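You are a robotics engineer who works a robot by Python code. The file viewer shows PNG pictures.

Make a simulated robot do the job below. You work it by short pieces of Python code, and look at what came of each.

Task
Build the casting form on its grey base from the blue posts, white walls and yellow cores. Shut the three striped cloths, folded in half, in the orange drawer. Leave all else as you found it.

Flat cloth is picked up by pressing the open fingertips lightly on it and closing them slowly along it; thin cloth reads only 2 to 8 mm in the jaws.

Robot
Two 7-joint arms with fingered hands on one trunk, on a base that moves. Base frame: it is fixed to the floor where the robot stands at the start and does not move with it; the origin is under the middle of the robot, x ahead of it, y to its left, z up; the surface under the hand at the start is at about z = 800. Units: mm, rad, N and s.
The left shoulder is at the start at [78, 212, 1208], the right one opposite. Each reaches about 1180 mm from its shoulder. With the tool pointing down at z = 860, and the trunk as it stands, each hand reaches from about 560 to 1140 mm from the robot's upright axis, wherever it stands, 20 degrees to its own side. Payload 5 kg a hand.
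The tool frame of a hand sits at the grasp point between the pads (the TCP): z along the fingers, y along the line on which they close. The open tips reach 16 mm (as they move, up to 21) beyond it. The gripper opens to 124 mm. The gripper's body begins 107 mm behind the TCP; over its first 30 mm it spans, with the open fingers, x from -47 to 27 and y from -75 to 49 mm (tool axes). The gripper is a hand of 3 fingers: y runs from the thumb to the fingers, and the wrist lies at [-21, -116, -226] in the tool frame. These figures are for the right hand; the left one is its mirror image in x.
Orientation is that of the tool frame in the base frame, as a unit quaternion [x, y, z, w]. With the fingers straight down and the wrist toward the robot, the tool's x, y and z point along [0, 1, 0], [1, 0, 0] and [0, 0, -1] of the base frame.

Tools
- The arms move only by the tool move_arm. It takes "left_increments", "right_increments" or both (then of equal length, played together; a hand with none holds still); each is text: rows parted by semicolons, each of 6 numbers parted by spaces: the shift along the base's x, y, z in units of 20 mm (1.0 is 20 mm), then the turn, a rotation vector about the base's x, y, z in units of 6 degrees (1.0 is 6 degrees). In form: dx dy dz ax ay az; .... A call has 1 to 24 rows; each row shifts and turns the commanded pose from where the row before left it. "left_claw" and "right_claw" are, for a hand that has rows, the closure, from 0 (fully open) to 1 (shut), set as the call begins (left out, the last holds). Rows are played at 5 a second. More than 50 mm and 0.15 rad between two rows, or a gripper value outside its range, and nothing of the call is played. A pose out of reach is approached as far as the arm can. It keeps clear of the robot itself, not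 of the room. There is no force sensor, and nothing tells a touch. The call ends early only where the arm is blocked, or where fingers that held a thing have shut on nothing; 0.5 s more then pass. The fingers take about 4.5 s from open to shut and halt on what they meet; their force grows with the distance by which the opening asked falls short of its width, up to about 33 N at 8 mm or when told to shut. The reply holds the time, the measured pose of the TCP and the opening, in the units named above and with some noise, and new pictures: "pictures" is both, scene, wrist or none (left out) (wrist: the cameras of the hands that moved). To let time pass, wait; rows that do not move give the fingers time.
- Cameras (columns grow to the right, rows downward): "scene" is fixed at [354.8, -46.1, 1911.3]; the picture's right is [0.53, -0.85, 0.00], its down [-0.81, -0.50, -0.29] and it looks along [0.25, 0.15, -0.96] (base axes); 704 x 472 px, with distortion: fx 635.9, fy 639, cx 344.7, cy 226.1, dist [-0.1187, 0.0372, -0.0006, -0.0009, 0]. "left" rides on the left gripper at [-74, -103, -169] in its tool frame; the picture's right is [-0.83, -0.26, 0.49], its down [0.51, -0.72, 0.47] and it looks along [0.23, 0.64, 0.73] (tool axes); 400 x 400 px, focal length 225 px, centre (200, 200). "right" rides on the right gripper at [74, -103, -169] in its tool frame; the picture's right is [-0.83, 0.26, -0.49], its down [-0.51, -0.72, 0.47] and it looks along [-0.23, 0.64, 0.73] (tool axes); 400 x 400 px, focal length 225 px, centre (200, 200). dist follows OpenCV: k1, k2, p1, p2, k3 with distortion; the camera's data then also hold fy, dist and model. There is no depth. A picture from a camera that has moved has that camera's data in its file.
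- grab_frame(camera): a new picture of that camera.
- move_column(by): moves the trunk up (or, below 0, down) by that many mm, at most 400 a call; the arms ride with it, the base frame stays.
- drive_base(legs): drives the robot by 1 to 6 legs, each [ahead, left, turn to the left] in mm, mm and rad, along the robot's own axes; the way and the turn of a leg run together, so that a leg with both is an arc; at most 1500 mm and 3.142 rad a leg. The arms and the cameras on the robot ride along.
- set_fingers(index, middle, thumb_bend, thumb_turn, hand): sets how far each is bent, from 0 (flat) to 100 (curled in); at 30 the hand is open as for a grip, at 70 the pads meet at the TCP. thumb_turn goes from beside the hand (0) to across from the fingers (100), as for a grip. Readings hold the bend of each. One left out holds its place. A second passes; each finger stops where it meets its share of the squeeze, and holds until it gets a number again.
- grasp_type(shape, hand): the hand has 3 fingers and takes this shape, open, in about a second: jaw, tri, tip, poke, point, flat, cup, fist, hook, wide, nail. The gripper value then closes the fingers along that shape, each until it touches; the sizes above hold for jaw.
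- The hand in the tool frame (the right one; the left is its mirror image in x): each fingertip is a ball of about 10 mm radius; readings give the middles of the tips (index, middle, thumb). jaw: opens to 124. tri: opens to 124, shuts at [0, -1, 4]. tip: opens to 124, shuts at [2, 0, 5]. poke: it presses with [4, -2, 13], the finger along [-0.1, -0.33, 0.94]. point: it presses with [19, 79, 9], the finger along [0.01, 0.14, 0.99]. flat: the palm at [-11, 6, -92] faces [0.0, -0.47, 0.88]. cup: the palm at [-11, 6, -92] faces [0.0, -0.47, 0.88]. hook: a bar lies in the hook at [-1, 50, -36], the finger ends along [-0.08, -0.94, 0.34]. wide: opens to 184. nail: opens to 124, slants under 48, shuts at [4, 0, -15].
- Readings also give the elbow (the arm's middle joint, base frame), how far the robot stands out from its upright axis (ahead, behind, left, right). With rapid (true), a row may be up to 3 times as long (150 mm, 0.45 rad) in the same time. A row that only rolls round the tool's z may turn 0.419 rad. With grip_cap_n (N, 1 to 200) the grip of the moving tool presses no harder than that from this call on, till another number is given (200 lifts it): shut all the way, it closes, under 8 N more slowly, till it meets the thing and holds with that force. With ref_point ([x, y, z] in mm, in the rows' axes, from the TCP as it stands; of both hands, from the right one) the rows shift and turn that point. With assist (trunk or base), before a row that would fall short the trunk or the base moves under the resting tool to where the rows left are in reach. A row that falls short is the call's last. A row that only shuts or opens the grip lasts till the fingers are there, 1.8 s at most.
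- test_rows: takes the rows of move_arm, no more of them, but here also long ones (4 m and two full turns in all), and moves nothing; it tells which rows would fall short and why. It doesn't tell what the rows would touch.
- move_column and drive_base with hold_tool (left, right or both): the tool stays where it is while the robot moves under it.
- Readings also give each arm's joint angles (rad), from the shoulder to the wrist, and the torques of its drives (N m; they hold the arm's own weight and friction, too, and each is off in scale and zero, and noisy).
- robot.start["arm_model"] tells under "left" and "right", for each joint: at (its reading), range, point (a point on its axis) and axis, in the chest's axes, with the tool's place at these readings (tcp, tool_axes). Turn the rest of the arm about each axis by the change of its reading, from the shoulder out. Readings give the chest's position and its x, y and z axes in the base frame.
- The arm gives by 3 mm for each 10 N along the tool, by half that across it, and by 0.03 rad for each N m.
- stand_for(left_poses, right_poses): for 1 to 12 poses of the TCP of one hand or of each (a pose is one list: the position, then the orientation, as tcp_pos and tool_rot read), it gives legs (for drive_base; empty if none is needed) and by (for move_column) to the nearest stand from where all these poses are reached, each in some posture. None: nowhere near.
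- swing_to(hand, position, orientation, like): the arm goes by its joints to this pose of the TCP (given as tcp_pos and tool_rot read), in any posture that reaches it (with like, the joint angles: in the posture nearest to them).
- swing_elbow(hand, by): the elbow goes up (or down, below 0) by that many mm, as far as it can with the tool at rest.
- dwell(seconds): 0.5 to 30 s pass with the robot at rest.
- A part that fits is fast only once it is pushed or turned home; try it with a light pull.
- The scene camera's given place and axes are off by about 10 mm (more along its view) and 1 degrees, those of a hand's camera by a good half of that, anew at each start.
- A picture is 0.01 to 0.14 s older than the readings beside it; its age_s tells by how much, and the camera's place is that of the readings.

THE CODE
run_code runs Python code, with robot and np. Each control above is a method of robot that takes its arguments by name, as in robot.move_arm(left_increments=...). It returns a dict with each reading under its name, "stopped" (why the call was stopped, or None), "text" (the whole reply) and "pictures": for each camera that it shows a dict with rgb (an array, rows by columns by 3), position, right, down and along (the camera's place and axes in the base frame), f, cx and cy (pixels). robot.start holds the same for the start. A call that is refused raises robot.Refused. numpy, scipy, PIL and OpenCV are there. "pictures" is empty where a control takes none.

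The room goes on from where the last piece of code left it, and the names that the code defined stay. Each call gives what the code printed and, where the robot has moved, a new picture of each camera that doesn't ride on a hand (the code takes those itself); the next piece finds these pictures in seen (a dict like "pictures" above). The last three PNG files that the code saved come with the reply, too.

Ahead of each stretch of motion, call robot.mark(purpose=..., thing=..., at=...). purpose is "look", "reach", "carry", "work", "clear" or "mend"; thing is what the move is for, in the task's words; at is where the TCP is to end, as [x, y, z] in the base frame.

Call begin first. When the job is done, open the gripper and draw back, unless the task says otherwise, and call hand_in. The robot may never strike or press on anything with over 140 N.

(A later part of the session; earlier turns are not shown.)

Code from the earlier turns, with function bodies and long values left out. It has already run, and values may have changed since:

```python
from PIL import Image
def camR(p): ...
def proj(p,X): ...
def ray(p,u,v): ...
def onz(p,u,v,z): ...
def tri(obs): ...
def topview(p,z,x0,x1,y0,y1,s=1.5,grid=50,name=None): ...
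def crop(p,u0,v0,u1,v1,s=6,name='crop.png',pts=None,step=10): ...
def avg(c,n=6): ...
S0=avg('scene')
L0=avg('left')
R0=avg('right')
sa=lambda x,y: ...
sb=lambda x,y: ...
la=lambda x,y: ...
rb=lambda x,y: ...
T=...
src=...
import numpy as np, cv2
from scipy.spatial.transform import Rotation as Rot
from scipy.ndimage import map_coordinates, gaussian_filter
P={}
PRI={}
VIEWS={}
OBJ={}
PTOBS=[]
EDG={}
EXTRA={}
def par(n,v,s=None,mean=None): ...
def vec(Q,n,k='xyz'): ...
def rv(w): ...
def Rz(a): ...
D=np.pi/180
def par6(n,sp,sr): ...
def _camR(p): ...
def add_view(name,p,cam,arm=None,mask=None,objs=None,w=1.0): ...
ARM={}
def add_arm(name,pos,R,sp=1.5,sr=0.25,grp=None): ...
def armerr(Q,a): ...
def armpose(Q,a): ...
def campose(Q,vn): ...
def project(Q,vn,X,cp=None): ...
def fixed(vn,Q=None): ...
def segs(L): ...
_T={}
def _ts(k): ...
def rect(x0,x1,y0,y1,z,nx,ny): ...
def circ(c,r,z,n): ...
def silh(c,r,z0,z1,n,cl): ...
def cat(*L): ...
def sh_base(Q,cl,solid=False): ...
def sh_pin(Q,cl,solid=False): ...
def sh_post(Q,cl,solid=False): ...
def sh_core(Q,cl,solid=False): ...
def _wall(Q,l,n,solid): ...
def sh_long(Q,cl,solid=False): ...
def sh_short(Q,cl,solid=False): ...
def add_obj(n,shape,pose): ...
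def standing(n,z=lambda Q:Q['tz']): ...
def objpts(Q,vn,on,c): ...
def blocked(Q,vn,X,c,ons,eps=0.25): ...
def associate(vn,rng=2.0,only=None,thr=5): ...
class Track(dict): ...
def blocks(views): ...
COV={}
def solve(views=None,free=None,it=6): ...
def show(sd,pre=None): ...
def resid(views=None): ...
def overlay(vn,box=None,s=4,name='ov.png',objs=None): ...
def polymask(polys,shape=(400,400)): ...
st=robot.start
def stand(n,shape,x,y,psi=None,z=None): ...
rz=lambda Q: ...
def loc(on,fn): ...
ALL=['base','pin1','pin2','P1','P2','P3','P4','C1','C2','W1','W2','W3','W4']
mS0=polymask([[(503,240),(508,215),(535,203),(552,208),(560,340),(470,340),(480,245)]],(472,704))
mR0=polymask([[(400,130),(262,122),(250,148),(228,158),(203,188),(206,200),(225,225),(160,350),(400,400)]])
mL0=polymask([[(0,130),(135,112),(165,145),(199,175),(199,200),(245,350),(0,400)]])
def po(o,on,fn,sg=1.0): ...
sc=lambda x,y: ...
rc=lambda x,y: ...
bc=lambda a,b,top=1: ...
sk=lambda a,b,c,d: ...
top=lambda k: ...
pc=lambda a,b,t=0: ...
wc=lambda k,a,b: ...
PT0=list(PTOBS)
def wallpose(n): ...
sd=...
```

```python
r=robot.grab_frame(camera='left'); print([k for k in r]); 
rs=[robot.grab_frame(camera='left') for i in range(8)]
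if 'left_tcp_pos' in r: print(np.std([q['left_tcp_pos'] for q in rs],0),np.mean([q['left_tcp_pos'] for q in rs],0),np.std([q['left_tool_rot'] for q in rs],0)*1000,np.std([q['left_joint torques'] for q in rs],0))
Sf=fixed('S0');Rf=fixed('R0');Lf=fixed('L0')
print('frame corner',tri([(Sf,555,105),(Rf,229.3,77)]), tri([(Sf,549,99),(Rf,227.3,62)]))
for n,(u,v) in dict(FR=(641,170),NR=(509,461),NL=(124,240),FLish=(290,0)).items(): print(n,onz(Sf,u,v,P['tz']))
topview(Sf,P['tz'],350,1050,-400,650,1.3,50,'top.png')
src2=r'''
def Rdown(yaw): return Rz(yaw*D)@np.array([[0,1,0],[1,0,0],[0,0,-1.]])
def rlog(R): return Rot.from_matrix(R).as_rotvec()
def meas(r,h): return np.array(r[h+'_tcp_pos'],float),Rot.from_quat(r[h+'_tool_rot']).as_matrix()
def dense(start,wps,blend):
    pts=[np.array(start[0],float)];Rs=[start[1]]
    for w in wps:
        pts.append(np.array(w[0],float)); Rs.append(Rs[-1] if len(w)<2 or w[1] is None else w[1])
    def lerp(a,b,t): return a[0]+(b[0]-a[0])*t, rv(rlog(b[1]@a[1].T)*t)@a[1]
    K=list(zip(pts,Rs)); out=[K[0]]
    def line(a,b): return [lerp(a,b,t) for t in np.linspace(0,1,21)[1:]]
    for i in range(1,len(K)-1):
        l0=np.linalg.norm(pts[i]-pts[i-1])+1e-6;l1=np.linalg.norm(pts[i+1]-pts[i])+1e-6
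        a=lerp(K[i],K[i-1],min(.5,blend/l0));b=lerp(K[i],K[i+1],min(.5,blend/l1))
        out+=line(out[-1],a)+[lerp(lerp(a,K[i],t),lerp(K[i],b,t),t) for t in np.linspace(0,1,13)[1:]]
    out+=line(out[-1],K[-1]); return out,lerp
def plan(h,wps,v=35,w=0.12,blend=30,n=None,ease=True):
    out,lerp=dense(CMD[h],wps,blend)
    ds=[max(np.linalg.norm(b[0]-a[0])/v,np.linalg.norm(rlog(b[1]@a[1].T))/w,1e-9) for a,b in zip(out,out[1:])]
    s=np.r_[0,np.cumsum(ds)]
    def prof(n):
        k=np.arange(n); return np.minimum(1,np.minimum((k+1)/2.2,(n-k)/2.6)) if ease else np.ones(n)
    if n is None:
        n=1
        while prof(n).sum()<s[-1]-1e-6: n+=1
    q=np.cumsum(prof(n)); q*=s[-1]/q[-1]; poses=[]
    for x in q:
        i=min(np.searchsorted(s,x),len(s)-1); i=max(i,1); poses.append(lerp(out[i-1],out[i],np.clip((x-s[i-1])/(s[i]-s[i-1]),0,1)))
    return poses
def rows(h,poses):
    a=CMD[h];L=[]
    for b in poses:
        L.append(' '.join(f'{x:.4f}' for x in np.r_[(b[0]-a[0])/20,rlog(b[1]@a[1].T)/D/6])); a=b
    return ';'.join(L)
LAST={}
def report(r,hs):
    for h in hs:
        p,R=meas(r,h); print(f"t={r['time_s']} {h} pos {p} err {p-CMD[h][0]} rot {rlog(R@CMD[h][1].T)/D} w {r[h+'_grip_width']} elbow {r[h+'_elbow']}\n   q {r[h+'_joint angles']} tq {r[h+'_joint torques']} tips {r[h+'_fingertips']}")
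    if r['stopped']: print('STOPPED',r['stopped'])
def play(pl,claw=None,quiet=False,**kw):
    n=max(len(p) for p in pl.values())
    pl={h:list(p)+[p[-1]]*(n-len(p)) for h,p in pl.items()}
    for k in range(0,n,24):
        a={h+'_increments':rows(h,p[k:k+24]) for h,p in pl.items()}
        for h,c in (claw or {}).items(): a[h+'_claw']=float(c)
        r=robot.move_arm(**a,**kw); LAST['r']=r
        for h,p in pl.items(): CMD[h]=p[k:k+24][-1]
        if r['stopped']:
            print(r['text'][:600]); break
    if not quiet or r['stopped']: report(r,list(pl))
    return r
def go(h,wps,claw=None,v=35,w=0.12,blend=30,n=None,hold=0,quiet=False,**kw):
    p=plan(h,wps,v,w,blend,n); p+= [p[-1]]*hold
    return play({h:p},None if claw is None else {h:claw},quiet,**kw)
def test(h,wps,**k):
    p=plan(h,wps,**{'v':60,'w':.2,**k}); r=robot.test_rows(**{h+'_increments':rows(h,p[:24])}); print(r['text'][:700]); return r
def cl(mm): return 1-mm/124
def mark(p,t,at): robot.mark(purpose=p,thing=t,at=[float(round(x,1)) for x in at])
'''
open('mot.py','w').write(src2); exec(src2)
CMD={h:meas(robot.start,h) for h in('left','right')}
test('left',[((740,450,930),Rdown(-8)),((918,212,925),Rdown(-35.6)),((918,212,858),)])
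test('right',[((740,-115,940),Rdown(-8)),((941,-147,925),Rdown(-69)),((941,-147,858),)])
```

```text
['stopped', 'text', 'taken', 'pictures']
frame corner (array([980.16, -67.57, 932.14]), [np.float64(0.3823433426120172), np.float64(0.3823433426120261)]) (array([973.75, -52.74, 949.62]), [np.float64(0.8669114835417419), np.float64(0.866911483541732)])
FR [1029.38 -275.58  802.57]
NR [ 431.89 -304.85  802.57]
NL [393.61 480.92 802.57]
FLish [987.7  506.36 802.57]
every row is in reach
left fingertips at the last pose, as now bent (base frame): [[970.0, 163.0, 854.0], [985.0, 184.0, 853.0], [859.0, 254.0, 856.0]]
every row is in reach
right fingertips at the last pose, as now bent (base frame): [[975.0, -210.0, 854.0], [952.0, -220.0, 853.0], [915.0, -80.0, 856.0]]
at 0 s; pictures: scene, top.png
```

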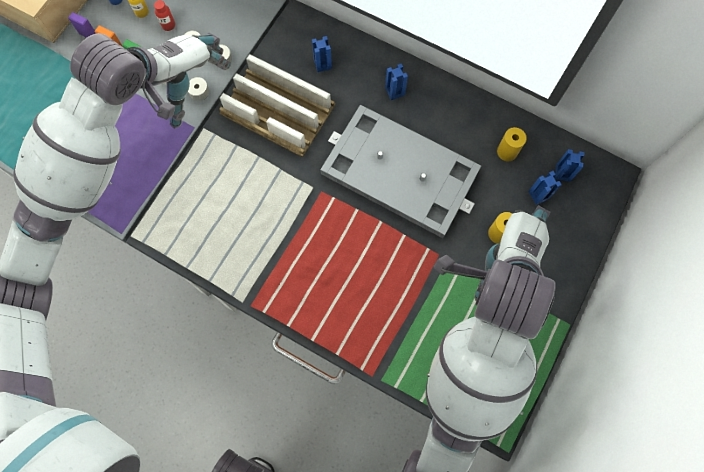

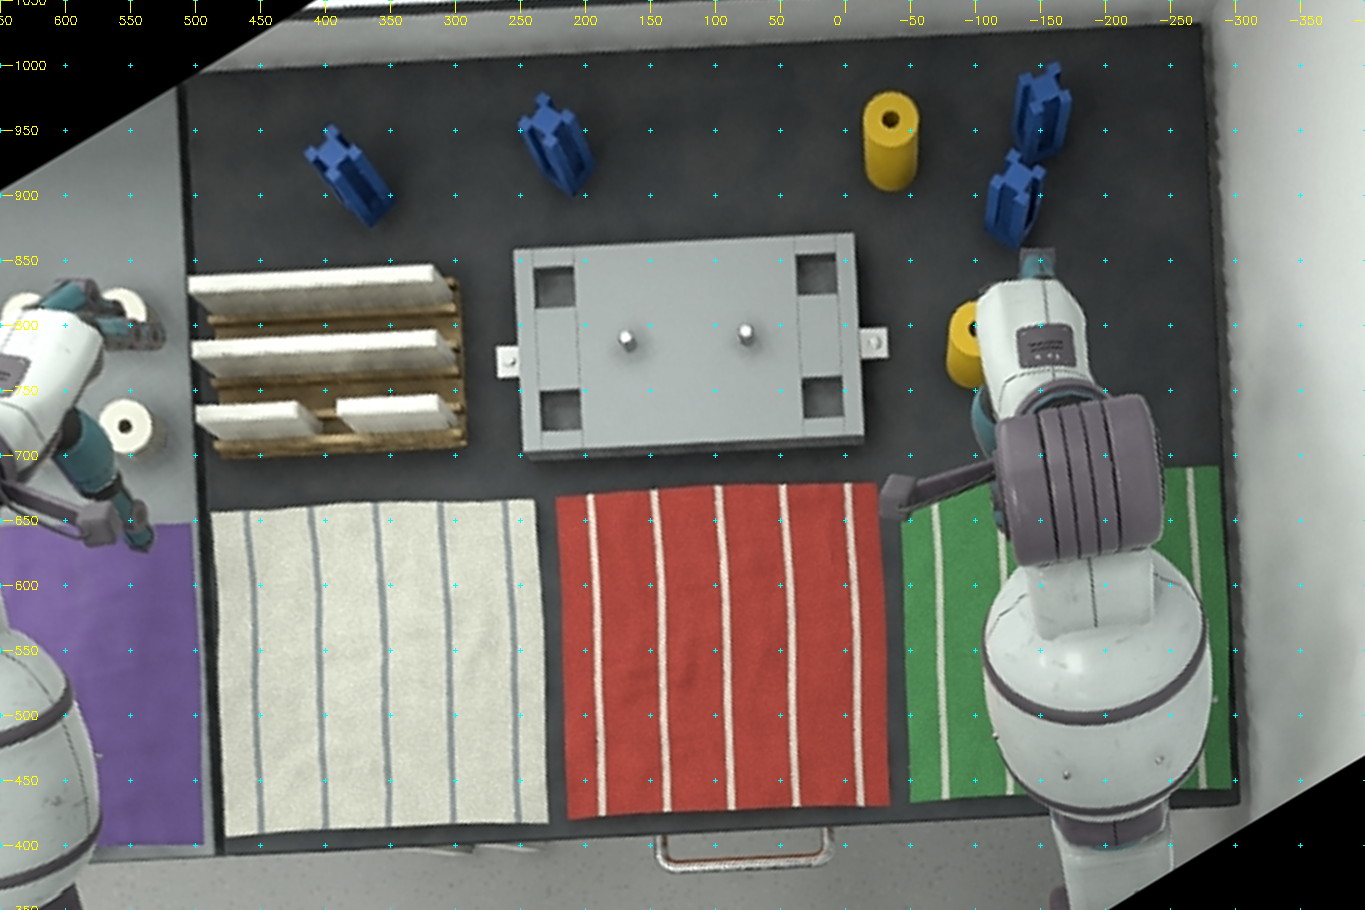

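```python
crop(S0,500,50,620,130,8,'a.png'); crop(R0,120,0,290,110,6,'b.png'); crop(L0,50,0,260,150,5,'c.png')
```

```text
at 0 s; pictures: a.png, b.png, c.png
```

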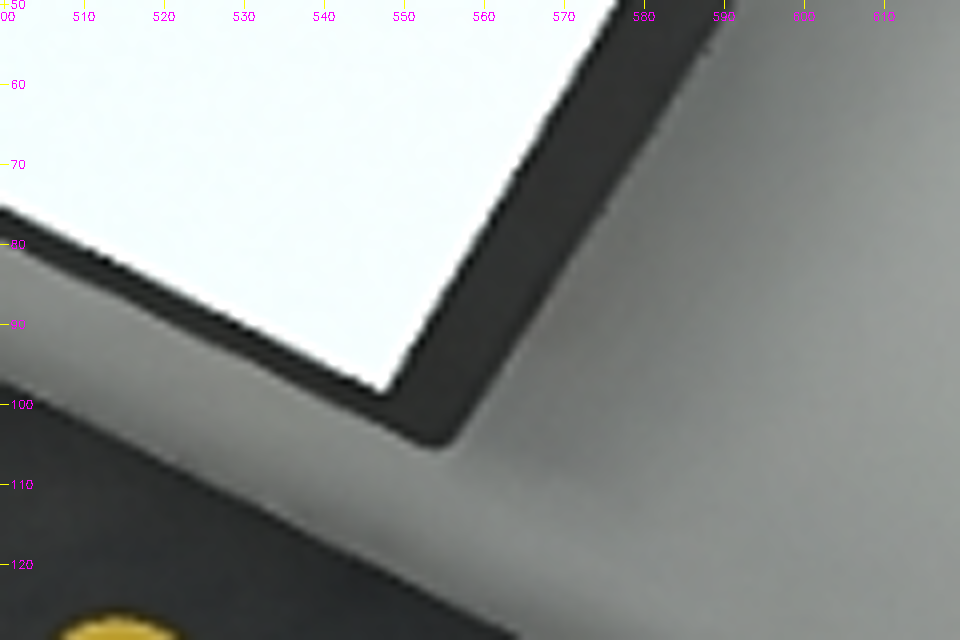

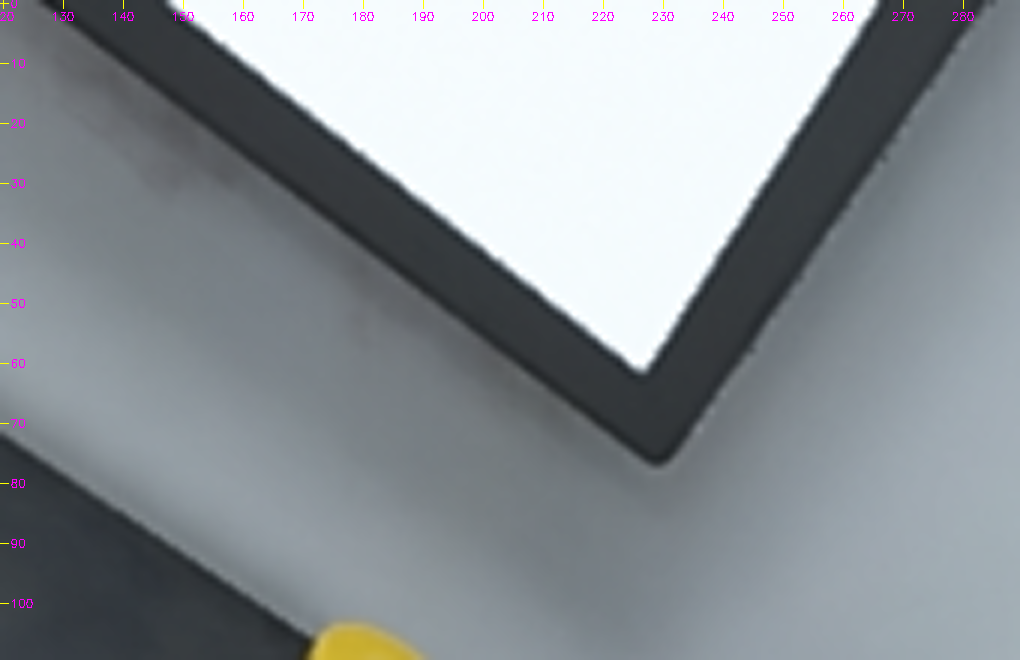

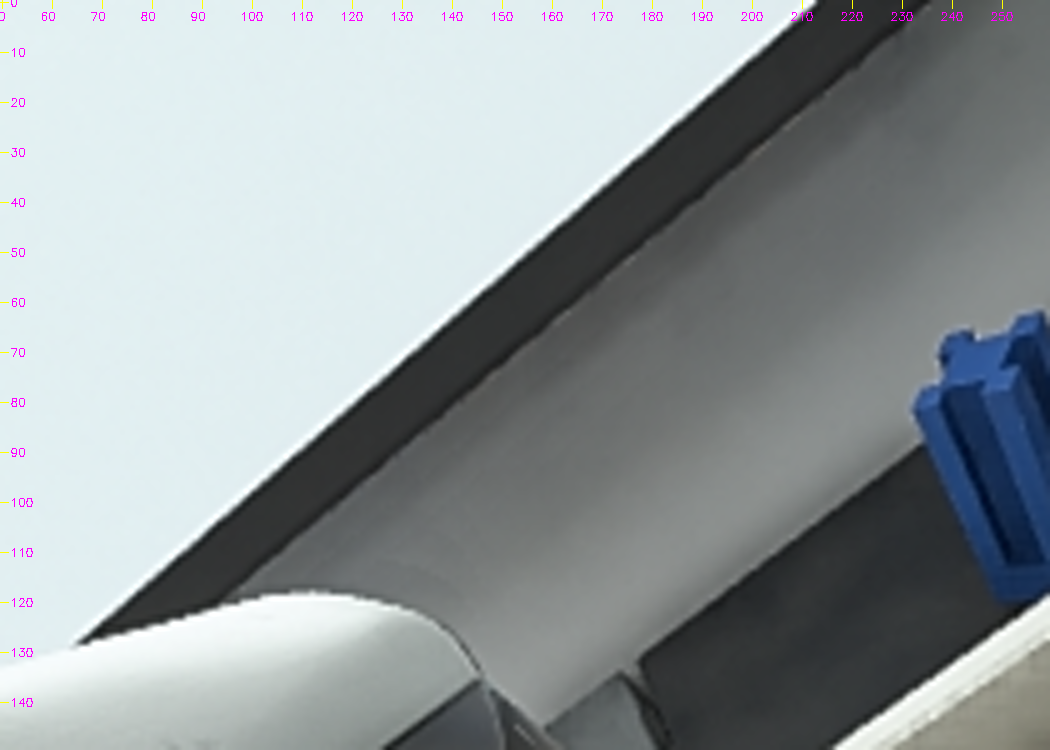

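```python
def Rt(yaw,tilt=0,pitch=0): return Rdown(yaw)@rv(np.array([0,-tilt*D,0]))@rv(np.array([-pitch*D,0,0]))
def handsph(h,o):
    hc=o/2+10; S=[]
    def chain(L):
        for a,b in zip(L,L[1:]):
            for t in(0,.33,.67,1): S.append(np.array(a)*(1-t)+np.array(b)*t)
    for x0,x1 in((8.5,14),(-16,-22)):
        chain([(x0,hc,5,10),(x0,hc*.88+16,-13,10.5),((x0+x1)/2,36+.55*hc,-42,12),(x1,39,-85,14)])
    chain([(0,-hc,3,11),(0,-hc*.85-9,-25,13),(0,-(32+.45*hc),-65,17),(-2,-52,-115,24)])
    chain([(-26,22,-105,21),(-26,-20,-130,22)]);chain([(6,22,-105,21),(6,-20,-130,22)])
    chain([(-12,-25,-140,35),(-18,-70,-185,45),(-21,-116,-226,62)]); chain([(74,-103,-169,20),(20,-80,-175,10)])
    S=np.array(S,float)
    if h=='left': S[:,0]*=-1
    return S
def drawhand(p,h,pose,o,box,s,name):
    u0,v0,u1,v1=box; c=cv2.resize(p['rgb'][v0:v1,u0:u1],None,fx=s,fy=s,interpolation=cv2.INTER_CUBIC)
    S=handsph(h,o); X=pose[0]+S[:,:3]@pose[1].T; uv=proj(p,X); d=(X-p['position'])@np.array(p['along'])
    for (u,v),r,dd in zip(uv,S[:,3],d):
        if dd>60: cv2.circle(c,(int((u-u0+.5)*s),int((v-v0+.5)*s)),int(r*p['f']/dd*s),(255,0,0),1,cv2.LINE_AA)
    Image.fromarray(c).save(name)
drawhand(Sf,'left',CMD['left'],124,(60,15,245,140),6,'a.png');drawhand(Rf,'right',CMD['right'],124,(140,100,400,400),3,'b.png')
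TPSI=2.86*D
def tabf(X): return np.asarray(X)@Rz(TPSI)
pan=tabf([975,-67,930]); print(pan,tabf([1029.4,-275.6,802]),tabf([431.9,-304.9,802]))
def boxd(X,lo,hi): 
    q=np.maximum(np.array(lo)-X,X-np.array(hi)); return np.linalg.norm(np.maximum(q,0),axis=-1)+np.minimum(q.max(-1),0)
def clear(h,poses,o,skip=(),things=None):
    S=handsph(h,o); res={}
    for pos,R in poses:
        X=pos+S[:,:3]@R.T; Y=tabf(X)
        d={'panel':boxd(Y,pan,(1100,1500,1600)),'back':1014-Y[:,0],'rwall':Y[:,1]+326,'table':np.where(Y[:,0]>400,Y[:,2]-P['tz'],999)}
        for on in things or ALL:
            if on in skip or on.startswith('pin'): continue
            oo,RR=OBJ[on]['pose'](P,None); Z=(X-oo)@RR; dd=[]
            for s in OBJ[on]['shape'](P,None,True):
                if s[0]=='b': dd.append(boxd(Z,s[1],s[2]))
                else:
                    q=np.stack([np.hypot(*(Z[:,:2]-s[1]).T)-s[2],np.maximum(s[3]-Z[:,2],Z[:,2]-s[4])],1); dd.append(np.linalg.norm(np.maximum(q,0),axis=1)+np.minimum(q.max(1),0))
            d[on]=np.min(dd,0)
        for k,v in d.items(): res[k]=min(res.get(k,999),(v-S[:,3]).min())
    return {k:round(float(v)) for k,v in res.items() if v<40}
for on,h,yaws in[('P2','left',(-35.6,54.4)),('P1','left',(-42.9,47.1)),('P4','right',(-69.2,20.8)),('P3','right',(-32.6,57.4)),('C1','right',(-87,-60))]:
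    for yaw in yaws:
        for t in(0,20,30,35):
            t=t*np.sign(yaw); R=Rt(yaw,t); g=np.array([P[on+'.x'],P[on+'.y'],858.])
            print(on,yaw,t,clear(h,[(g-R[:,2]*k,R) for k in(0,15,30,45)],54,skip=[on]))
```

```text
[ 970.44 -115.56  930.  ] [1014.37 -326.62  802.  ] [ 416.15 -326.07  802.  ]
P2 -35.6 -0.0 {'panel': -25, 'back': 19, 'base': 38}
P2 -35.6 -20.0 {'panel': -9, 'back': 28, 'table': 38, 'base': 39}
P2 -35.6 -30.0 {'panel': -1, 'back': 33, 'table': 37, 'base': 39}
P2 -35.6 -35.0 {'panel': 3, 'back': 35, 'table': 36, 'base': 40}
P2 54.4 0.0 {'panel': -13, 'back': 31}
P2 54.4 20.0 {'panel': 7, 'table': 35}
P2 54.4 30.0 {'panel': 16, 'table': 33}
P2 54.4 35.0 {'panel': 20, 'table': 32}
P1 -42.9 -0.0 {'panel': -6, 'back': 38, 'W1': 37}
P1 -42.9 -20.0 {'panel': 12, 'table': 38, 'W1': 34}
P1 -42.9 -30.0 {'panel': 19, 'table': 37, 'W1': 31}
P1 -42.9 -35.0 {'panel': 23, 'table': 36, 'W1': 29}
P1 47.1 0.0 {'panel': -1, 'W1': 36}
P1 47.1 20.0 {'panel': 17, 'table': 35, 'W1': 33}
P1 47.1 30.0 {'panel': 24, 'table': 33, 'W1': 30}
P1 47.1 35.0 {'panel': 28, 'table': 32, 'W1': 28}
P4 -69.2 -0.0 {'panel': -21, 'back': 23, 'P3': 20}
P4 -69.2 -20.0 {'panel': 39, 'table': 35, 'P3': 11}
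P4 -69.2 -30.0 {'table': 33, 'P3': 6}
P4 -69.2 -35.0 {'table': 32, 'P3': 3}
P4 20.8 0.0 {'panel': 38, 'back': 10, 'rwall': 15, 'P3': 13}
P4 20.8 20.0 {'panel': 5, 'back': 15, 'table': 38, 'P3': 6}
P4 20.8 30.0 {'panel': -3, 'back': 17, 'table': 37, 'P3': 3}
P4 20.8 35.0 {'panel': -3, 'back': 19, 'table': 36, 'P3': 0}
P3 -32.6 -0.0 {'P4': -8}
P3 -32.6 -20.0 {'table': 35, 'P4': -4, 'C2': 38}
P3 -32.6 -30.0 {'rwall': 35, 'table': 33, 'P4': -2, 'C2': 35}
P3 -32.6 -35.0 {'rwall': 20, 'table': 32, 'P4': -2, 'C2': 33}
P3 57.4 0.0 {'rwall': -13, 'P4': 26, 'C1': 23}
P3 57.4 20.0 {'rwall': 32, 'table': 38, 'P4': 25, 'C1': 21}
P3 57.4 30.0 {'table': 37, 'P4': 25, 'C1': 21}
P3 57.4 35.0 {'table': 36, 'P4': 26, 'C1': 21}
C1 -87 0 {'panel': -43, 'back': 0, 'P3': 24, 'P4': 32}
C1 -87 -20 {'panel': 19, 'table': 35, 'P3': 15, 'P4': 36}
C1 -87 -30 {'table': 33, 'P3': 9, 'P4': 37}
C1 -87 -35 {'table': 32, 'P3': 7, 'P4': 38}
C1 -60 0 {'panel': 5, 'P3': 39, 'P4': 30}
C1 -60 -20 {'panel': 27, 'table': 35, 'P3': 25, 'P4': 26}
C1 -60 -30 {'panel': 37, 'table': 33, 'P3': 18, 'P4': 23}
C1 -60 -35 {'table': 32, 'P3': 13, 'P4': 22}
at 0 s; pictures: a.png, b.png
```

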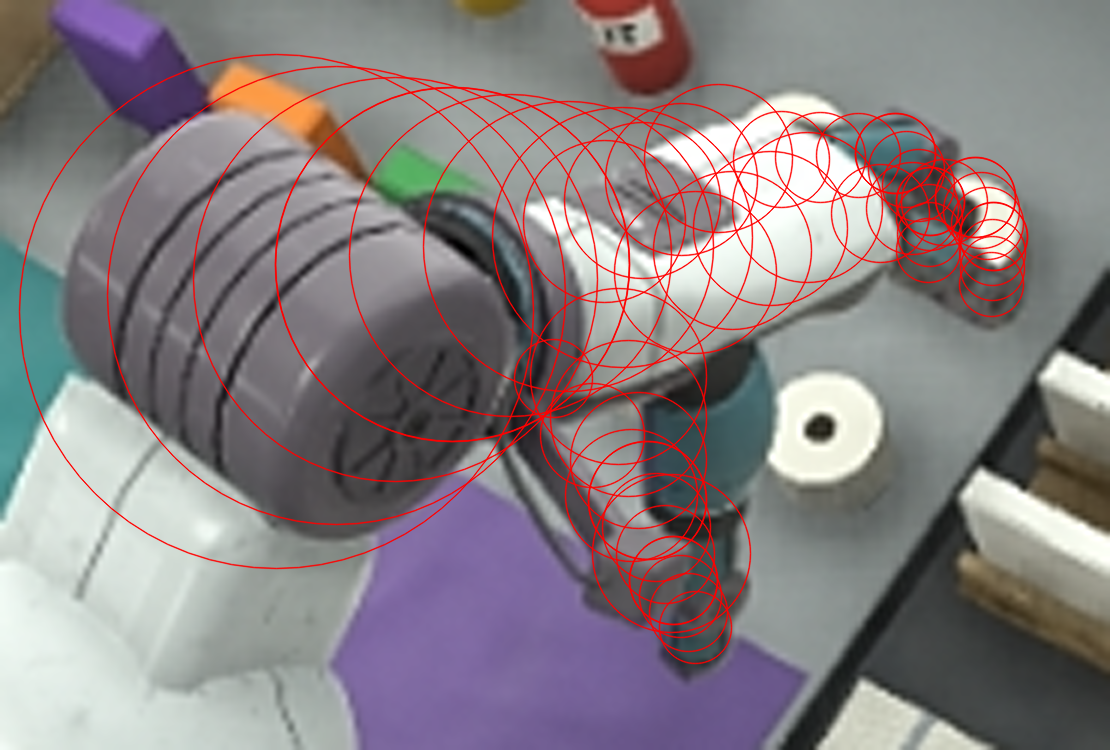

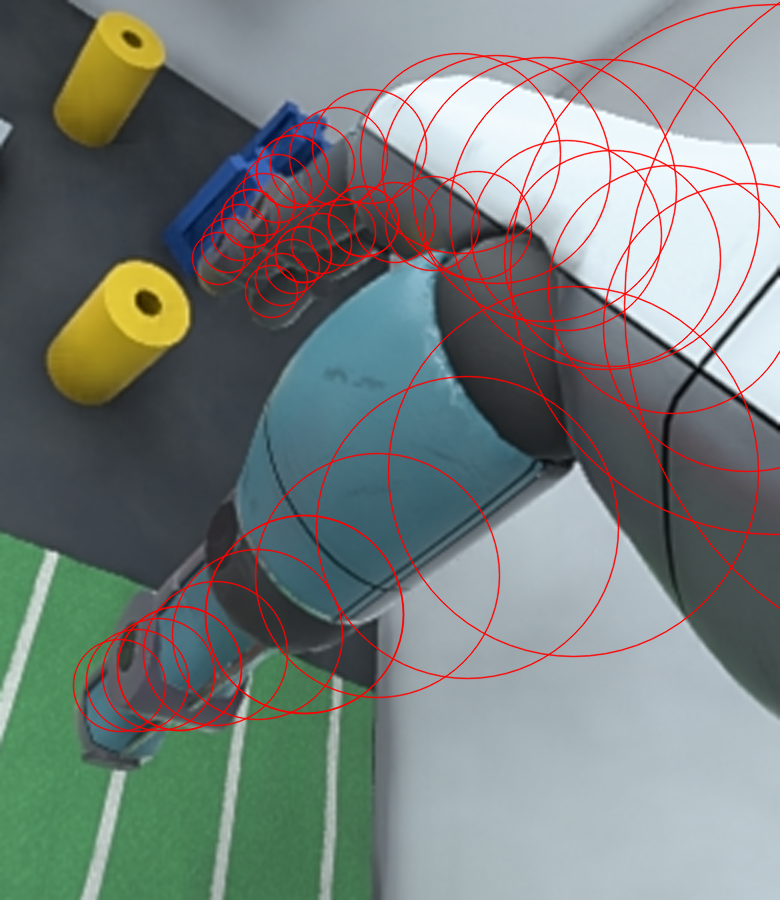

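```python
R=Rt(54.4,30); g=np.array([P['P2.x'],P['P2.y'],858.])
wps=[((735,440,930),Rt(10,5)),((845,268,930),Rt(48,27)),(g-R[:,2]*52,R)]
pl=plan('left',wps,blend=50); print(len(pl),clear('left',pl[:5],110),clear('left',pl[5:],70))
t=test('left',wps)
if 'every row is in reach' in t['text']:
    mark('reach','blue post',g)
    r=go('left',wps,claw=cl(58),blend=50)
    L1=avg('left',4); Image.fromarray(L1['rgb']).resize((900,900),Image.LANCZOS).save('a.png'); print(r['text'])
```

```text
13 {'W1': 37, 'W2': 21} {'panel': 19, 'P2': 29}
every row is in reach
left fingertips at the last pose, as now bent (base frame): [[946.0, 279.0, 904.0], [929.0, 292.0, 891.0], [856.0, 168.0, 901.0]]
time_s: 2.7
left_tcp_pos: [837.8, 282.5, 927.1]
left_tool_rot: [0.376, 0.901, -0.08, 0.2]
left_grip_width: 59.1
left_shape: jaw
left_bend: [51.0, 51.0, 51.0, 100.0]
left_fingertips: [[-7.6, 39.2, 5.3], [14.6, 39.4, 5.4], [0.4, -39.5, 4.3]]
left_joint angles: [1.058, 0.311, -0.11, 1.864, 0.093, -1.651, 1.031]
left_joint torques: [26.99, 4.86, 8.01, 10.23, -0.68, 1.44, 0.36]
left_elbow: [344.0, 354.0, 836.1]
right_tcp_pos: [700.8, -114.7, 913.5]
right_tool_rot: [0.706, 0.708, 0.001, -0.001]
right_grip_width: 123.8
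right_shape: jaw
right_bend: [30.0, 30.0, 30.0, 97.0]
right_fingertips: [[9.2, 71.
t=2.7 left pos [837.8 282.5 927.1] err [-58.96  55.55  24.07] rot [ 3.59  3.67 -9.6 ] w 59.1 elbow [344.0, 354.0, 836.1]
   q [1.058, 0.311, -0.11, 1.864, 0.093, -1.651, 1.031] tq [26.99, 4.86, 8.01, 10.23, -0.68, 1.44, 0.36] tips [[-7.6, 39.2, 5.3], [14.6, 39.4, 5.4], [0.4, -39.5, 4.3]]
STOPPED stopped in row 11 (left hand): the arm was blocked; the commanded pose is now the measured one
time_s: 2.7
left_tcp_pos: [837.8, 282.5, 927.1]
left_tool_rot: [0.376, 0.901, -0.08, 0.2]
left_grip_width: 59.1
left_shape: jaw
left_bend: [51.0, 51.0, 51.0, 100.0]
left_fingertips: [[-7.6, 39.2, 5.3], [14.6, 39.4, 5.4], [0.4, -39.5, 4.3]]
left_joint angles: [1.058, 0.311, -0.11, 1.864, 0.093, -1.651, 1.031]
left_joint torques: [26.99, 4.86, 8.01, 10.23, -0.68, 1.44, 0.36]
left_elbow: [344.0, 354.0, 836.1]
right_tcp_pos: [700.8, -114.7, 913.5]
right_tool_rot: [0.706, 0.708, 0.001, -0.001]
right_grip_width: 123.8
right_shape: jaw
right_bend: [30.0, 30.0, 30.0, 97.0]
right_fingertips: [[9.2, 71.5, 3.9], [-15.7, 71.5, 4.7], [0.6, -72.2, 1.9]]
right_joint angles: [0.97, 0.03, -0.192, 2.108, -0.003, -1.916, 0.192]
right_joint torques: [29.76, -2.13, 2.14, 14.54, -0.52, 1.8, -0.31]
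right_elbow: [320.0, -219.0, 794.1]
left joints allow a turn about the tool's z of: [4.189, -1.396]
trunk travel left (down, up): [-403.0, 160.0]
robot x, y, heading: [1.1, 0.7, 0.001]
stands out: [890.0, 270.0, 430.0, 290.0]
chest position: [59.7, 0.1, 1218.0]
chest axes: [[0.8707, 0.0001, -0.4918], [-0.0002, 1.0, -0.0002], [0.4918, 0.0002, 0.8707]]
stopped in row 11 (left hand): the arm was blocked; the commanded pose is now the measured one
at 3 s; pictures: scene, a.png
```

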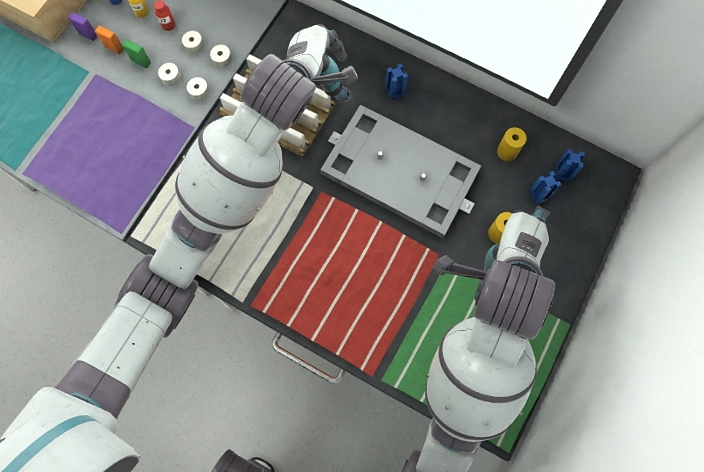

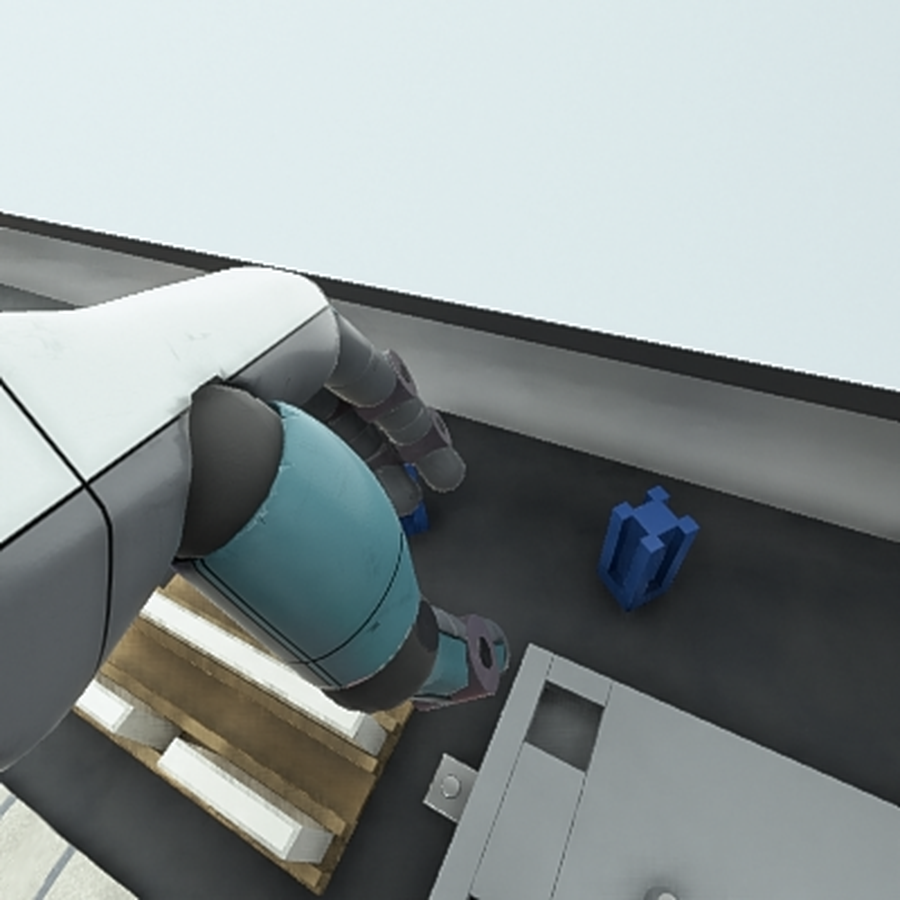

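```python
CMD['left']=meas(r,'left')
AM=robot.start['arm_model']
def chest(r): return np.array(r['chest position'],float),np.array(r['chest axes'],float).T
def fk(h,q,ch):
    m=AM[h]; pts=np.array(m['point'],float); ax=np.array(m['axis'],float); ax/=np.linalg.norm(ax,axis=1)[:,None]
    R=np.eye(3);t=np.zeros(3);Pp=[];Aa=[]
    for i in range(7):
        p=R@pts[i]+t;a=R@ax[i];Pp.append(p);Aa.append(a);E=rv(a*(q[i]-m['at'][i]));R=E@R;t=E@(t-p)+p
    Ta=np.array(m['tool_axes'],float).T;U,_,V=np.linalg.svd(Ta)
    c,C=ch; return c+C@(R@np.array(m['tcp'])+t),C@R@U@V,c+np.array(Pp)@C.T,np.array(Aa)@C.T
def jac(h,q,ch):
    p,R,Pp,A=fk(h,q,ch); return np.vstack([np.cross(A,p-Pp).T,A.T]),p,R,Pp
def track(h,q,poses,ch,Wt=None,pull=None,k=0):
    q=np.array(q,float);out=[];Wi=np.diag(1/np.array(Wt if Wt is not None else np.ones(7),float))
    for pos,Rr in poses:
        for it in range(8):
            J,p,R,Pp=jac(h,q,ch); e=np.r_[pos-p,rlog(Rr@R.T)]; Js=J.copy();Js[:3]/=500;e[:3]/=500
            Ji=Wi@Js.T@np.linalg.inv(Js@Wi@Js.T+1e-6*np.eye(6)); dq=Ji@e*(0.35 if it<4 else 1)
            if pull is not None and it==0: dq+=(np.eye(7)-Ji@Js)@(k*(np.array(pull)-q))
            q+=dq
        out.append((q.copy(),fk(h,q,ch)[2]))
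    return out
ch0=chest(robot.start)
print(fk('left',r['left_joint angles'],chest(r))[0],fk('left',r['left_joint angles'],chest(r))[2])
o=track('left',robot.start['left_joint angles'],pl,ch0)
for (q,Pp),ps in zip(o,pl): print(ps[0],q,Pp[3])
S1=avg('scene',4)
d=np.abs(S1['rgb'].astype(int)-S0['rgb']).sum(2); Image.fromarray(np.clip(d*3,0,255).astype(np.uint8)).resize((1408,944)).save('a.png')
crop(S1,90,200,260,350,6,'b.png')
```

```text
[837.56 282.03 927.36] [[  77.09  128.   1208.14]
 [  77.07  211.8  1208.12]
 [ 147.75  255.75 1091.16]
 [ 343.88  354.51  835.76]
 [ 467.06  337.27  911.77]
 [ 673.88  280.76 1122.08]
 [ 710.57  291.1  1082.5 ]]
[700.39 494.26 891.46] [ 0.79  0.75  0.15  1.89  0.75 -1.54  0.15] [206.94 540.91 883.7 ]
[713.96 472.98 906.58] [ 0.85  0.72  0.11  1.9   0.7  -1.58  0.23] [229.31 530.96 883.41]
[729.7  448.33 920.32] [ 0.91  0.69  0.07  1.9   0.65 -1.62  0.33] [253.13 516.36 881.37]
[746.6  421.87 927.95] [ 0.95  0.63  0.03  1.91  0.58 -1.64  0.44] [273.53 496.52 875.1 ]
[763.24 395.85 930.  ] [ 0.98  0.58  0.01  1.91  0.5  -1.65  0.55] [289.14 473.64 865.96]
[779.24 370.82 930.  ] [ 1.    0.52 -0.02  1.91  0.41 -1.65  0.66] [302.16 449.51 856.75]
[795.24 345.8  930.  ] [ 1.01  0.46 -0.04  1.91  0.32 -1.66  0.77] [314.64 423.96 848.66]
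[811.25 320.78 930.  ] [ 1.03  0.4  -0.07  1.9   0.23 -1.66  0.87] [326.51 397.13 841.88]
[827.84 295.52 929.54] [ 1.05  0.34 -0.09  1.88  0.14 -1.65  0.97] [337.83 368.94 836.59]
[847.49 270.22 925.87] [ 1.06  0.28 -0.12  1.85  0.05 -1.64  1.08] [348.7  340.09 833.28]
[869.68 248.47 917.12] [ 1.08  0.23 -0.15  1.8  -0.03 -1.61  1.16] [358.17 315.52 832.63]
[887.73 234.11 907.74] [ 1.09  0.2  -0.17  1.75 -0.09 -1.57  1.21] [364.95 299.7  833.7 ]
[896.76 226.95 903.03] [ 1.1   0.18 -0.18  1.72 -0.11 -1.55  1.23] [368.43 291.8  834.61]
at 3 s; pictures: a.png, b.png
```

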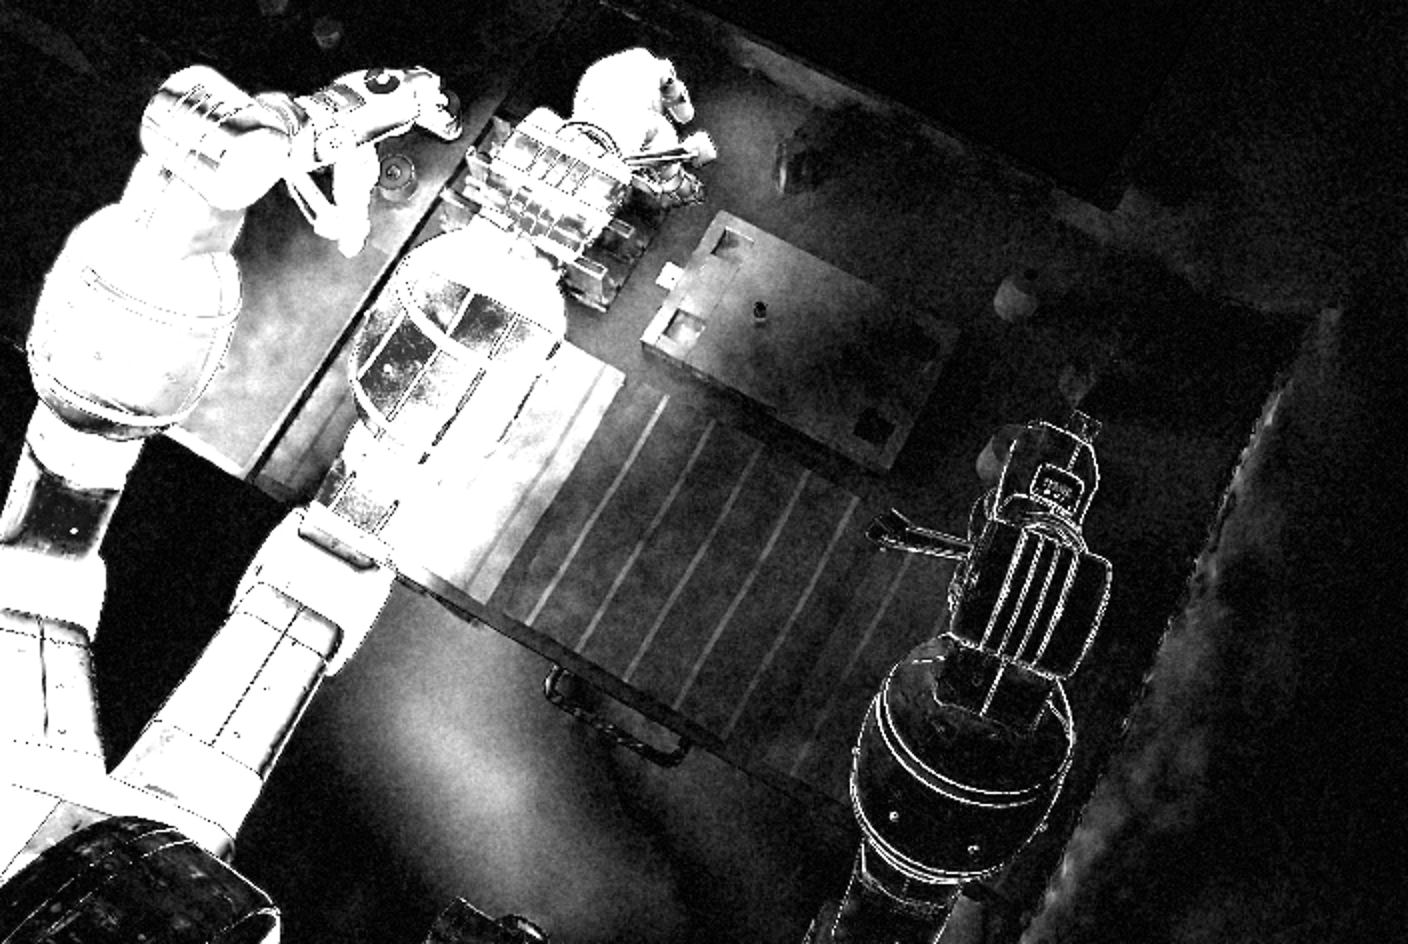

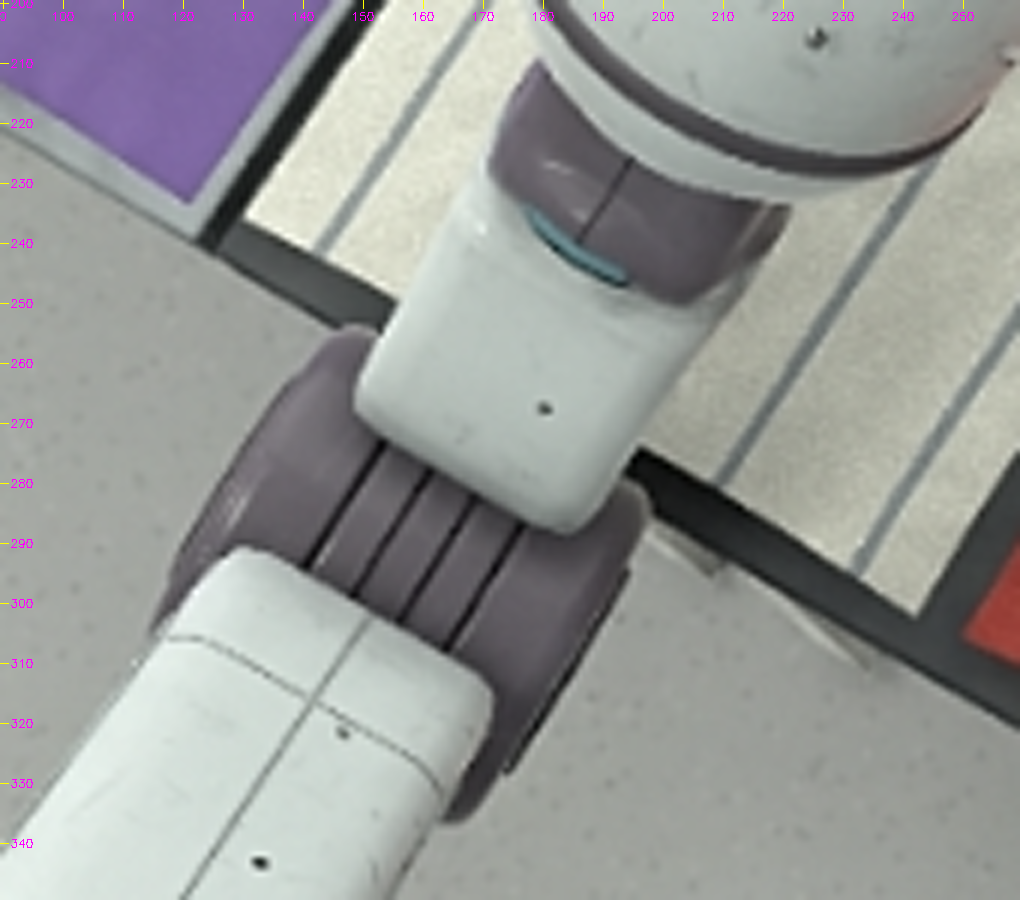

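```python
rA=r; add_arm('aL1',*meas(rA,'left'),grp='gL')
mark('mend','trunk raised so the elbows clear the table',CMD['left'][0]+[0,0,130])
r=robot.move_column(by=130); LAST['r']=r; print(r['text'])
```

```text
time_s: 4.8
left_tcp_pos: [838.4, 281.3, 1053.4]
left_tool_rot: [0.377, 0.9, -0.08, 0.201]
left_grip_width: 59.1
left_shape: jaw
left_bend: [51.0, 51.0, 51.0, 100.0]
left_fingertips: [[-7.6, 39.2, 5.3], [14.6, 39.4, 5.4], [0.4, -39.5, 4.3]]
left_joint angles: [0.836, 0.11, 0.042, 1.719, -0.072, -1.562, 0.827]
left_joint torques: [27.36, 4.22, 1.43, 10.72, -0.47, 1.3, 0.4]
left_elbow: [325.0, 266.1, 975.1]
right_tcp_pos: [702.0, -115.7, 1040.7]
right_tool_rot: [0.705, 0.709, 0.0, -0.001]
right_grip_width: 123.8
right_shape: jaw
right_bend: [30.0, 30.0, 30.0, 97.0]
right_fingertips: [[9.2, 71.5, 3.9], [-15.7, 71.5, 4.7], [0.6, -72.2, 1.9]]
right_joint angles: [0.744, 0.028, -0.183, 1.976, 0.005, -1.829, 0.183]
right_joint torques: [30.68, -3.02, 2.02, 15.06, -0.62, 1.65, -0.34]
right_elbow: [291.0, -218.9, 947.1]
trunk travel left (down, up): [-533.0, 30.0]
robot x, y, heading: [1.1, 0.7, 0.001]
stands out: [890.0, 260.0, 370.0, 280.0]
chest position: [11.0, 0.2, 1354.0]
chest axes: [[0.9707, 0.0, -0.2402], [0.0, 1.0, -0.0001], [0.2402, 0.0001, 0.9707]]
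at 5 s; pictures: scene
```

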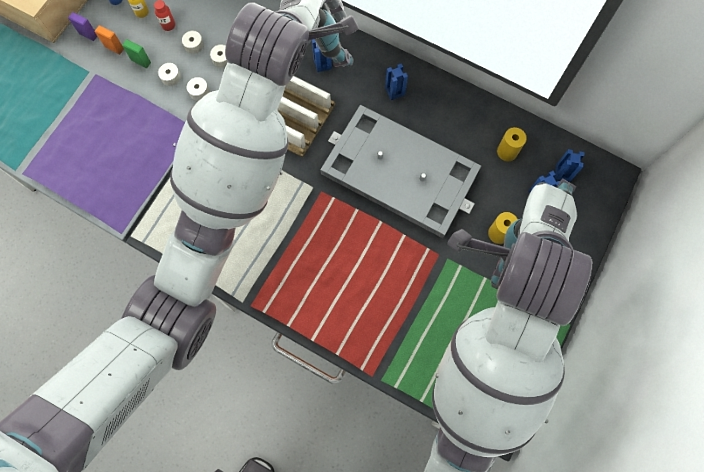

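```python
for h in CMD: CMD[h]=meas(r,h)
def armsph(h,q,ch):
    p,R,Pp,A=fk(h,q,ch); S=[]
    for t in np.linspace(0,1,7): S.append([*(Pp[2]*(1-t)+Pp[3]*t),58])
    for s in(-1,0,1): S.append([*(Pp[3]+A[3]*s*22),64])
    for t in np.linspace(0,1,4): S.append([*(Pp[3]*(1-t)+Pp[4]*t),55])
    for t in np.linspace(0,1,7): S.append([*(Pp[4]*(1-t)+Pp[5]*t),68 if .2<t<.7 else 55])
    S.append([*Pp[5],62]); return np.array(S)
OFF=np.zeros(3)
def armclear(h,poses,q=None,r=None,verbose=False,drawer=0):
    r=r or LAST['r']; ch=chest(r); o=track(h,r[h+'_joint angles'] if q is None else q,poses,ch); res={}; oh='right' if h=='left' else 'left'
    So=armsph(oh,r[oh+'_joint angles'],ch); H=handsph(oh,r[oh+'_grip_width']); po_,Ro=meas(r,oh); So=np.vstack([So,np.c_[po_+H[:,:3]@Ro.T,H[:,3]]]); H=handsph(h,60)
    lim=np.array(AM[h]['range'])
    for (qq,Pp),ps in zip(o,poses):
        S=armsph(h,qq,ch); Y=tabf(S[:,:3]); Sa=np.vstack([S,np.c_[ps[0]+H[:,:3]@ps[1].T,H[:,3]]])
        d={'table':boxd(Y,(414,-330,0),(1100,1500,803))-S[:,3],'rwall':Y[:,1]+326-S[:,3],'panel':boxd(Y,pan,(1100,1500,1600))-S[:,3],
           'other':np.linalg.norm(Sa[:,None,:3]-So[None,:,:3],axis=2)-Sa[:,None,3]-So[None,:,3],'qlim%':100*np.minimum(qq-lim[:,0],lim[:,1]-qq),'-ik':-np.array([np.linalg.norm(fk(h,qq,ch)[0]-ps[0])])}
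        if drawer: d['drawer']=boxd(Y,(414-drawer,-200,600),(414,320,790))-S[:,3]
        for k,v in d.items(): res[k]=min(res.get(k,999),v.min())
        if verbose: print(ps[0],qq,Pp[3])
    print({k:round(float(v)) for k,v in res.items()},'elbow',o[-1][1][3],'q',o[-1][0]); return o[-1][0]
def handmask(h,o,grow=4):
    p={'left':L0,'right':R0}[h]; pos,R=meas(robot.start,h); S=handsph(h,o)[:-4]; X=pos+S[:,:3]@R.T; uv=proj(p,X); d=(X-p['position'])@np.array(p['along']); m=np.zeros((400,400),np.uint8)
    for (u,v),rr,dd in zip(uv,S[:,3],d):
        if dd>25: cv2.circle(m,(int(u),int(v)),int(rr*p['f']/dd+grow),1,-1)
    q=[(0,130),(120,112),(150,135),(150,300),(60,330),(0,370)]
    if h=='right': q=[(399-a,b) for a,b in q]
    return (m>0)|polymask([q])
def scenemask(r,grow=3):
    m=np.zeros((472,704),np.uint8); p=fixed('S0')
    for h in('left','right'):
        H=handsph(h,r[h+'_grip_width']); po_,Ro=meas(r,h); S=np.vstack([armsph(h,r[h+'_joint angles'],chest(r)),np.c_[po_+H[:,:3]@Ro.T,H[:,3]]])
        uv=proj(p,S[:,:3]); d=(S[:,:3]-p['position'])@p['along']
        for (u,v),rr,dd in zip(uv,S[:,3],d):
            if abs(u)<3000 and abs(v)<3000: cv2.circle(m,(int(u),int(v)),int(rr*p['f']/dd+grow),1,-1)
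    return m>0
def fitviews(vns,rngs=(4,3,2,1.3,1.0),free=None,allv=True):
    for rng in rngs:
        for vn in vns: associate(vn,rng)
        sd=solve(vns,free=free or [VIEWS[v]['arm'] for v in vns if VIEWS[v]['arm']],it=4)
    if allv:
        sd=solve(it=3)
    return sd
L2=avg('left',4);R2=avg('right',4)
add_arm('aL2',*meas(r,'left'),grp='gL');add_arm('aR2',*meas(r,'right'),grp='gR')
add_view('L1',L1,'left','aL1',handmask('left',59),['base','pin1','P2','W1','W2','W3','W4'])
add_view('L2',L2,'left','aL2',handmask('left',59),['base','pin1','pin2','P2','W1','W2','W3','W4'])
add_view('R2',R2,'right','aR2',handmask('right',124),['base','pin1','pin2','P2','C1','C2','P3','P4'])
sd=fitviews(['L1','L2','R2']); show(sd); resid(['L1','L2','R2'])
overlay('L1',None,2,'a.png');overlay('L2',None,2,'b.png');overlay('R2',None,2,'c.png')
R=Rt(54.4,30); g=np.array([P['P2.x'],P['P2.y'],858.])
pl=plan('left',[(g-R[:,2]*100,R),(g-R[:,2]*48,R),(g,R)],blend=40); print(clear('left',pl,59)); armclear('left',pl)
```

```text
BH 22.57(0.24); BL 129.80(0.60); BW 76.94(0.36); C1.x 927.82(3.09); C1.y -36.65(2.95); C2.x 774.55(3.11); C2.y -99.75(3.11); CH 65.01(0.36); CI 5.84(0.09); CR 20.21(0.10); P1.psi -42.86(0.41); P1.x 898.30(2.62); P1.y 367.82(2.40); P2.psi -35.45(0.31); P2.x 922.36(2.68); P2.y 212.96(2.47); P3.psi -32.21(0.44); P3.x 881.24(3.26); P3.y -128.92(3.19); P4.psi 21.08(0.51); P4.x 945.83(3.40); P4.y -148.99(3.28); PA 14.95(0.07); PF 15.02(0.36); PG 6.41(0.05); PH 16.18(0.49); PK 9.13(0.08); POH 74.34(0.39); PR 6.07(0.09); PRT 3.86(0.08); SH 15.51(0.08); SX 47.01(0.23); SY 99.82(0.46); W1.lean -1.90(0.56); W1.psi 2.83(0.27); W1.x 815.23(2.56); W1.y 391.69(2.40); W2.lean -1.30(0.38); W2.psi 2.87(0.27); W2.x 767.36(2.54); W2.y 389.28(2.41); W3.lean 0.30(0.53); W3.psi 3.00(0.32); W3.x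 717.13(2.59); W3.y 438.60(2.48); W4.lean -0.26(0.37); W4.psi 2.84(0.28); W4.x 722.30(2.52); W4.y 335.07(2.42); WH 47.72(2.96); WL 90.12(0.43); WS 37.28(0.19); WT 6.05(0.04); aL0.a 0.08(0.18); aL0.b 0.02(0.19); aL0.c 0.06(0.16); aL0.x -0.08(1.35); aL0.y -0.25(1.39); aL0.z 0.96(1.06); aL1.a -0.21(0.17); aL1.b 0.16(0.19); aL1.c -0.17(0.15); aL1.x 0.84(1.03); aL1.y 0.67(1.04); aL1.z -1.50(0.92); aL2.a 0.17(0.18); aL2.b -0.16(0.19); aL2.c 0.10(0.15); aL2.x -0.70(1.07); aL2.y -0.27(1.06); aL2.z 0.10(1.04); aR0.a -0.00(0.17); aR0.b -0.13(0.17); aR0.c 0.00(0.17); aR0.x 0.54(1.06); aR0.y -0.05(1.05); aR0.z 0.83(1.09); aR2.a -0.03(0.17); aR2.b 0.05(0.18); aR2.c -0.02(0.17); aR2.x -0.56(1.06); aR2.y -0.23(1.05); aR2.z -1.28(1.10); base.psi 2.84(0.26); base.x 781.29(2.66); base.y 117.32(2.58); cam_left.a 0.37(0.24); cam_left.b 0.14(0.25); cam_left.c -0.20(0.31); cam_left.x -2.73(2.13); cam_left.y 1.06(2.01); cam_left.z 3.39(2.71); cam_right.a -0.08(0.30); cam_right.b -0.27(0.29); cam_right.c -0.05(0.31); cam_right.x 0.01(3.03); cam_right.y 2.59(2.88); cam_right.z 2.79(2.84); cam_scene.a 0.11(0.10); cam_scene.b 0.67(0.11); cam_scene.c 0.16(0.25); cam_scene.x -5.27(3.86); cam_scene.y -5.59(3.32); cam_scene.z -14.79(5.11); gL.a 0.04(0.23); gL.b 0.04(0.22); gL.c -0.02(0.26); gL.x 0.11(1.90); gL.y 0.27(1.90); gL.z -0.79(1.84); gR.a -0.04(0.26); gR.b -0.11(0.26); gR.c -0.02(0.27); gR.x -0.03(1.89); gR.y -0.49(1.89); gR.z -0.81(1.85); pin1.x -0.17(0.18); pin1.y 44.93(0.28); pin2.x -0.21(0.31); pin2.y -45.14(0.27); rackz 7.84(2.94); tz 802.17(2.41)
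('L1', 'base') 69 0.11 | ('L1', 'P2') 96 0.14 | ('L1', 'W2') 10 0.28 | ('L1', 'W3') 1 0.01 | ('L1', 'W4') 28 0.41 | ('L2', 'base') 79 0.05 | ('L2', 'pin1') 7 0.05 | ('L2', 'P2') 96 0.09 | ('L2', 'W1') 5 0.20 | ('L2', 'W2') 31 0.12 | ('L2', 'W3') 21 0.12 | ('L2', 'W4') 42 0.13 | ('R2', 'base') 145 0.10 | ('R2', 'pin2') 20 0.14 | ('R2', 'P2') 93 0.18 | ('R2', 'C1') 78 0.12 | ('R2', 'C2') 77 0.08 | ('R2', 'P3') 108 0.17 | ('R2', 'P4') 47 0.15 | 
{'panel': 13, 'back': 39, 'table': 33, 'P2': 14}
{'table': 105, 'rwall': 422, 'panel': 151, 'other': 208, 'qlim%': 38, '-ik': 0} elbow [312.73 201.02 961.4 ] q [ 0.8  -0.02 -0.01  1.28 -0.32 -1.08  1.18]
at 5 s; pictures: a.png, b.png, c.png
```

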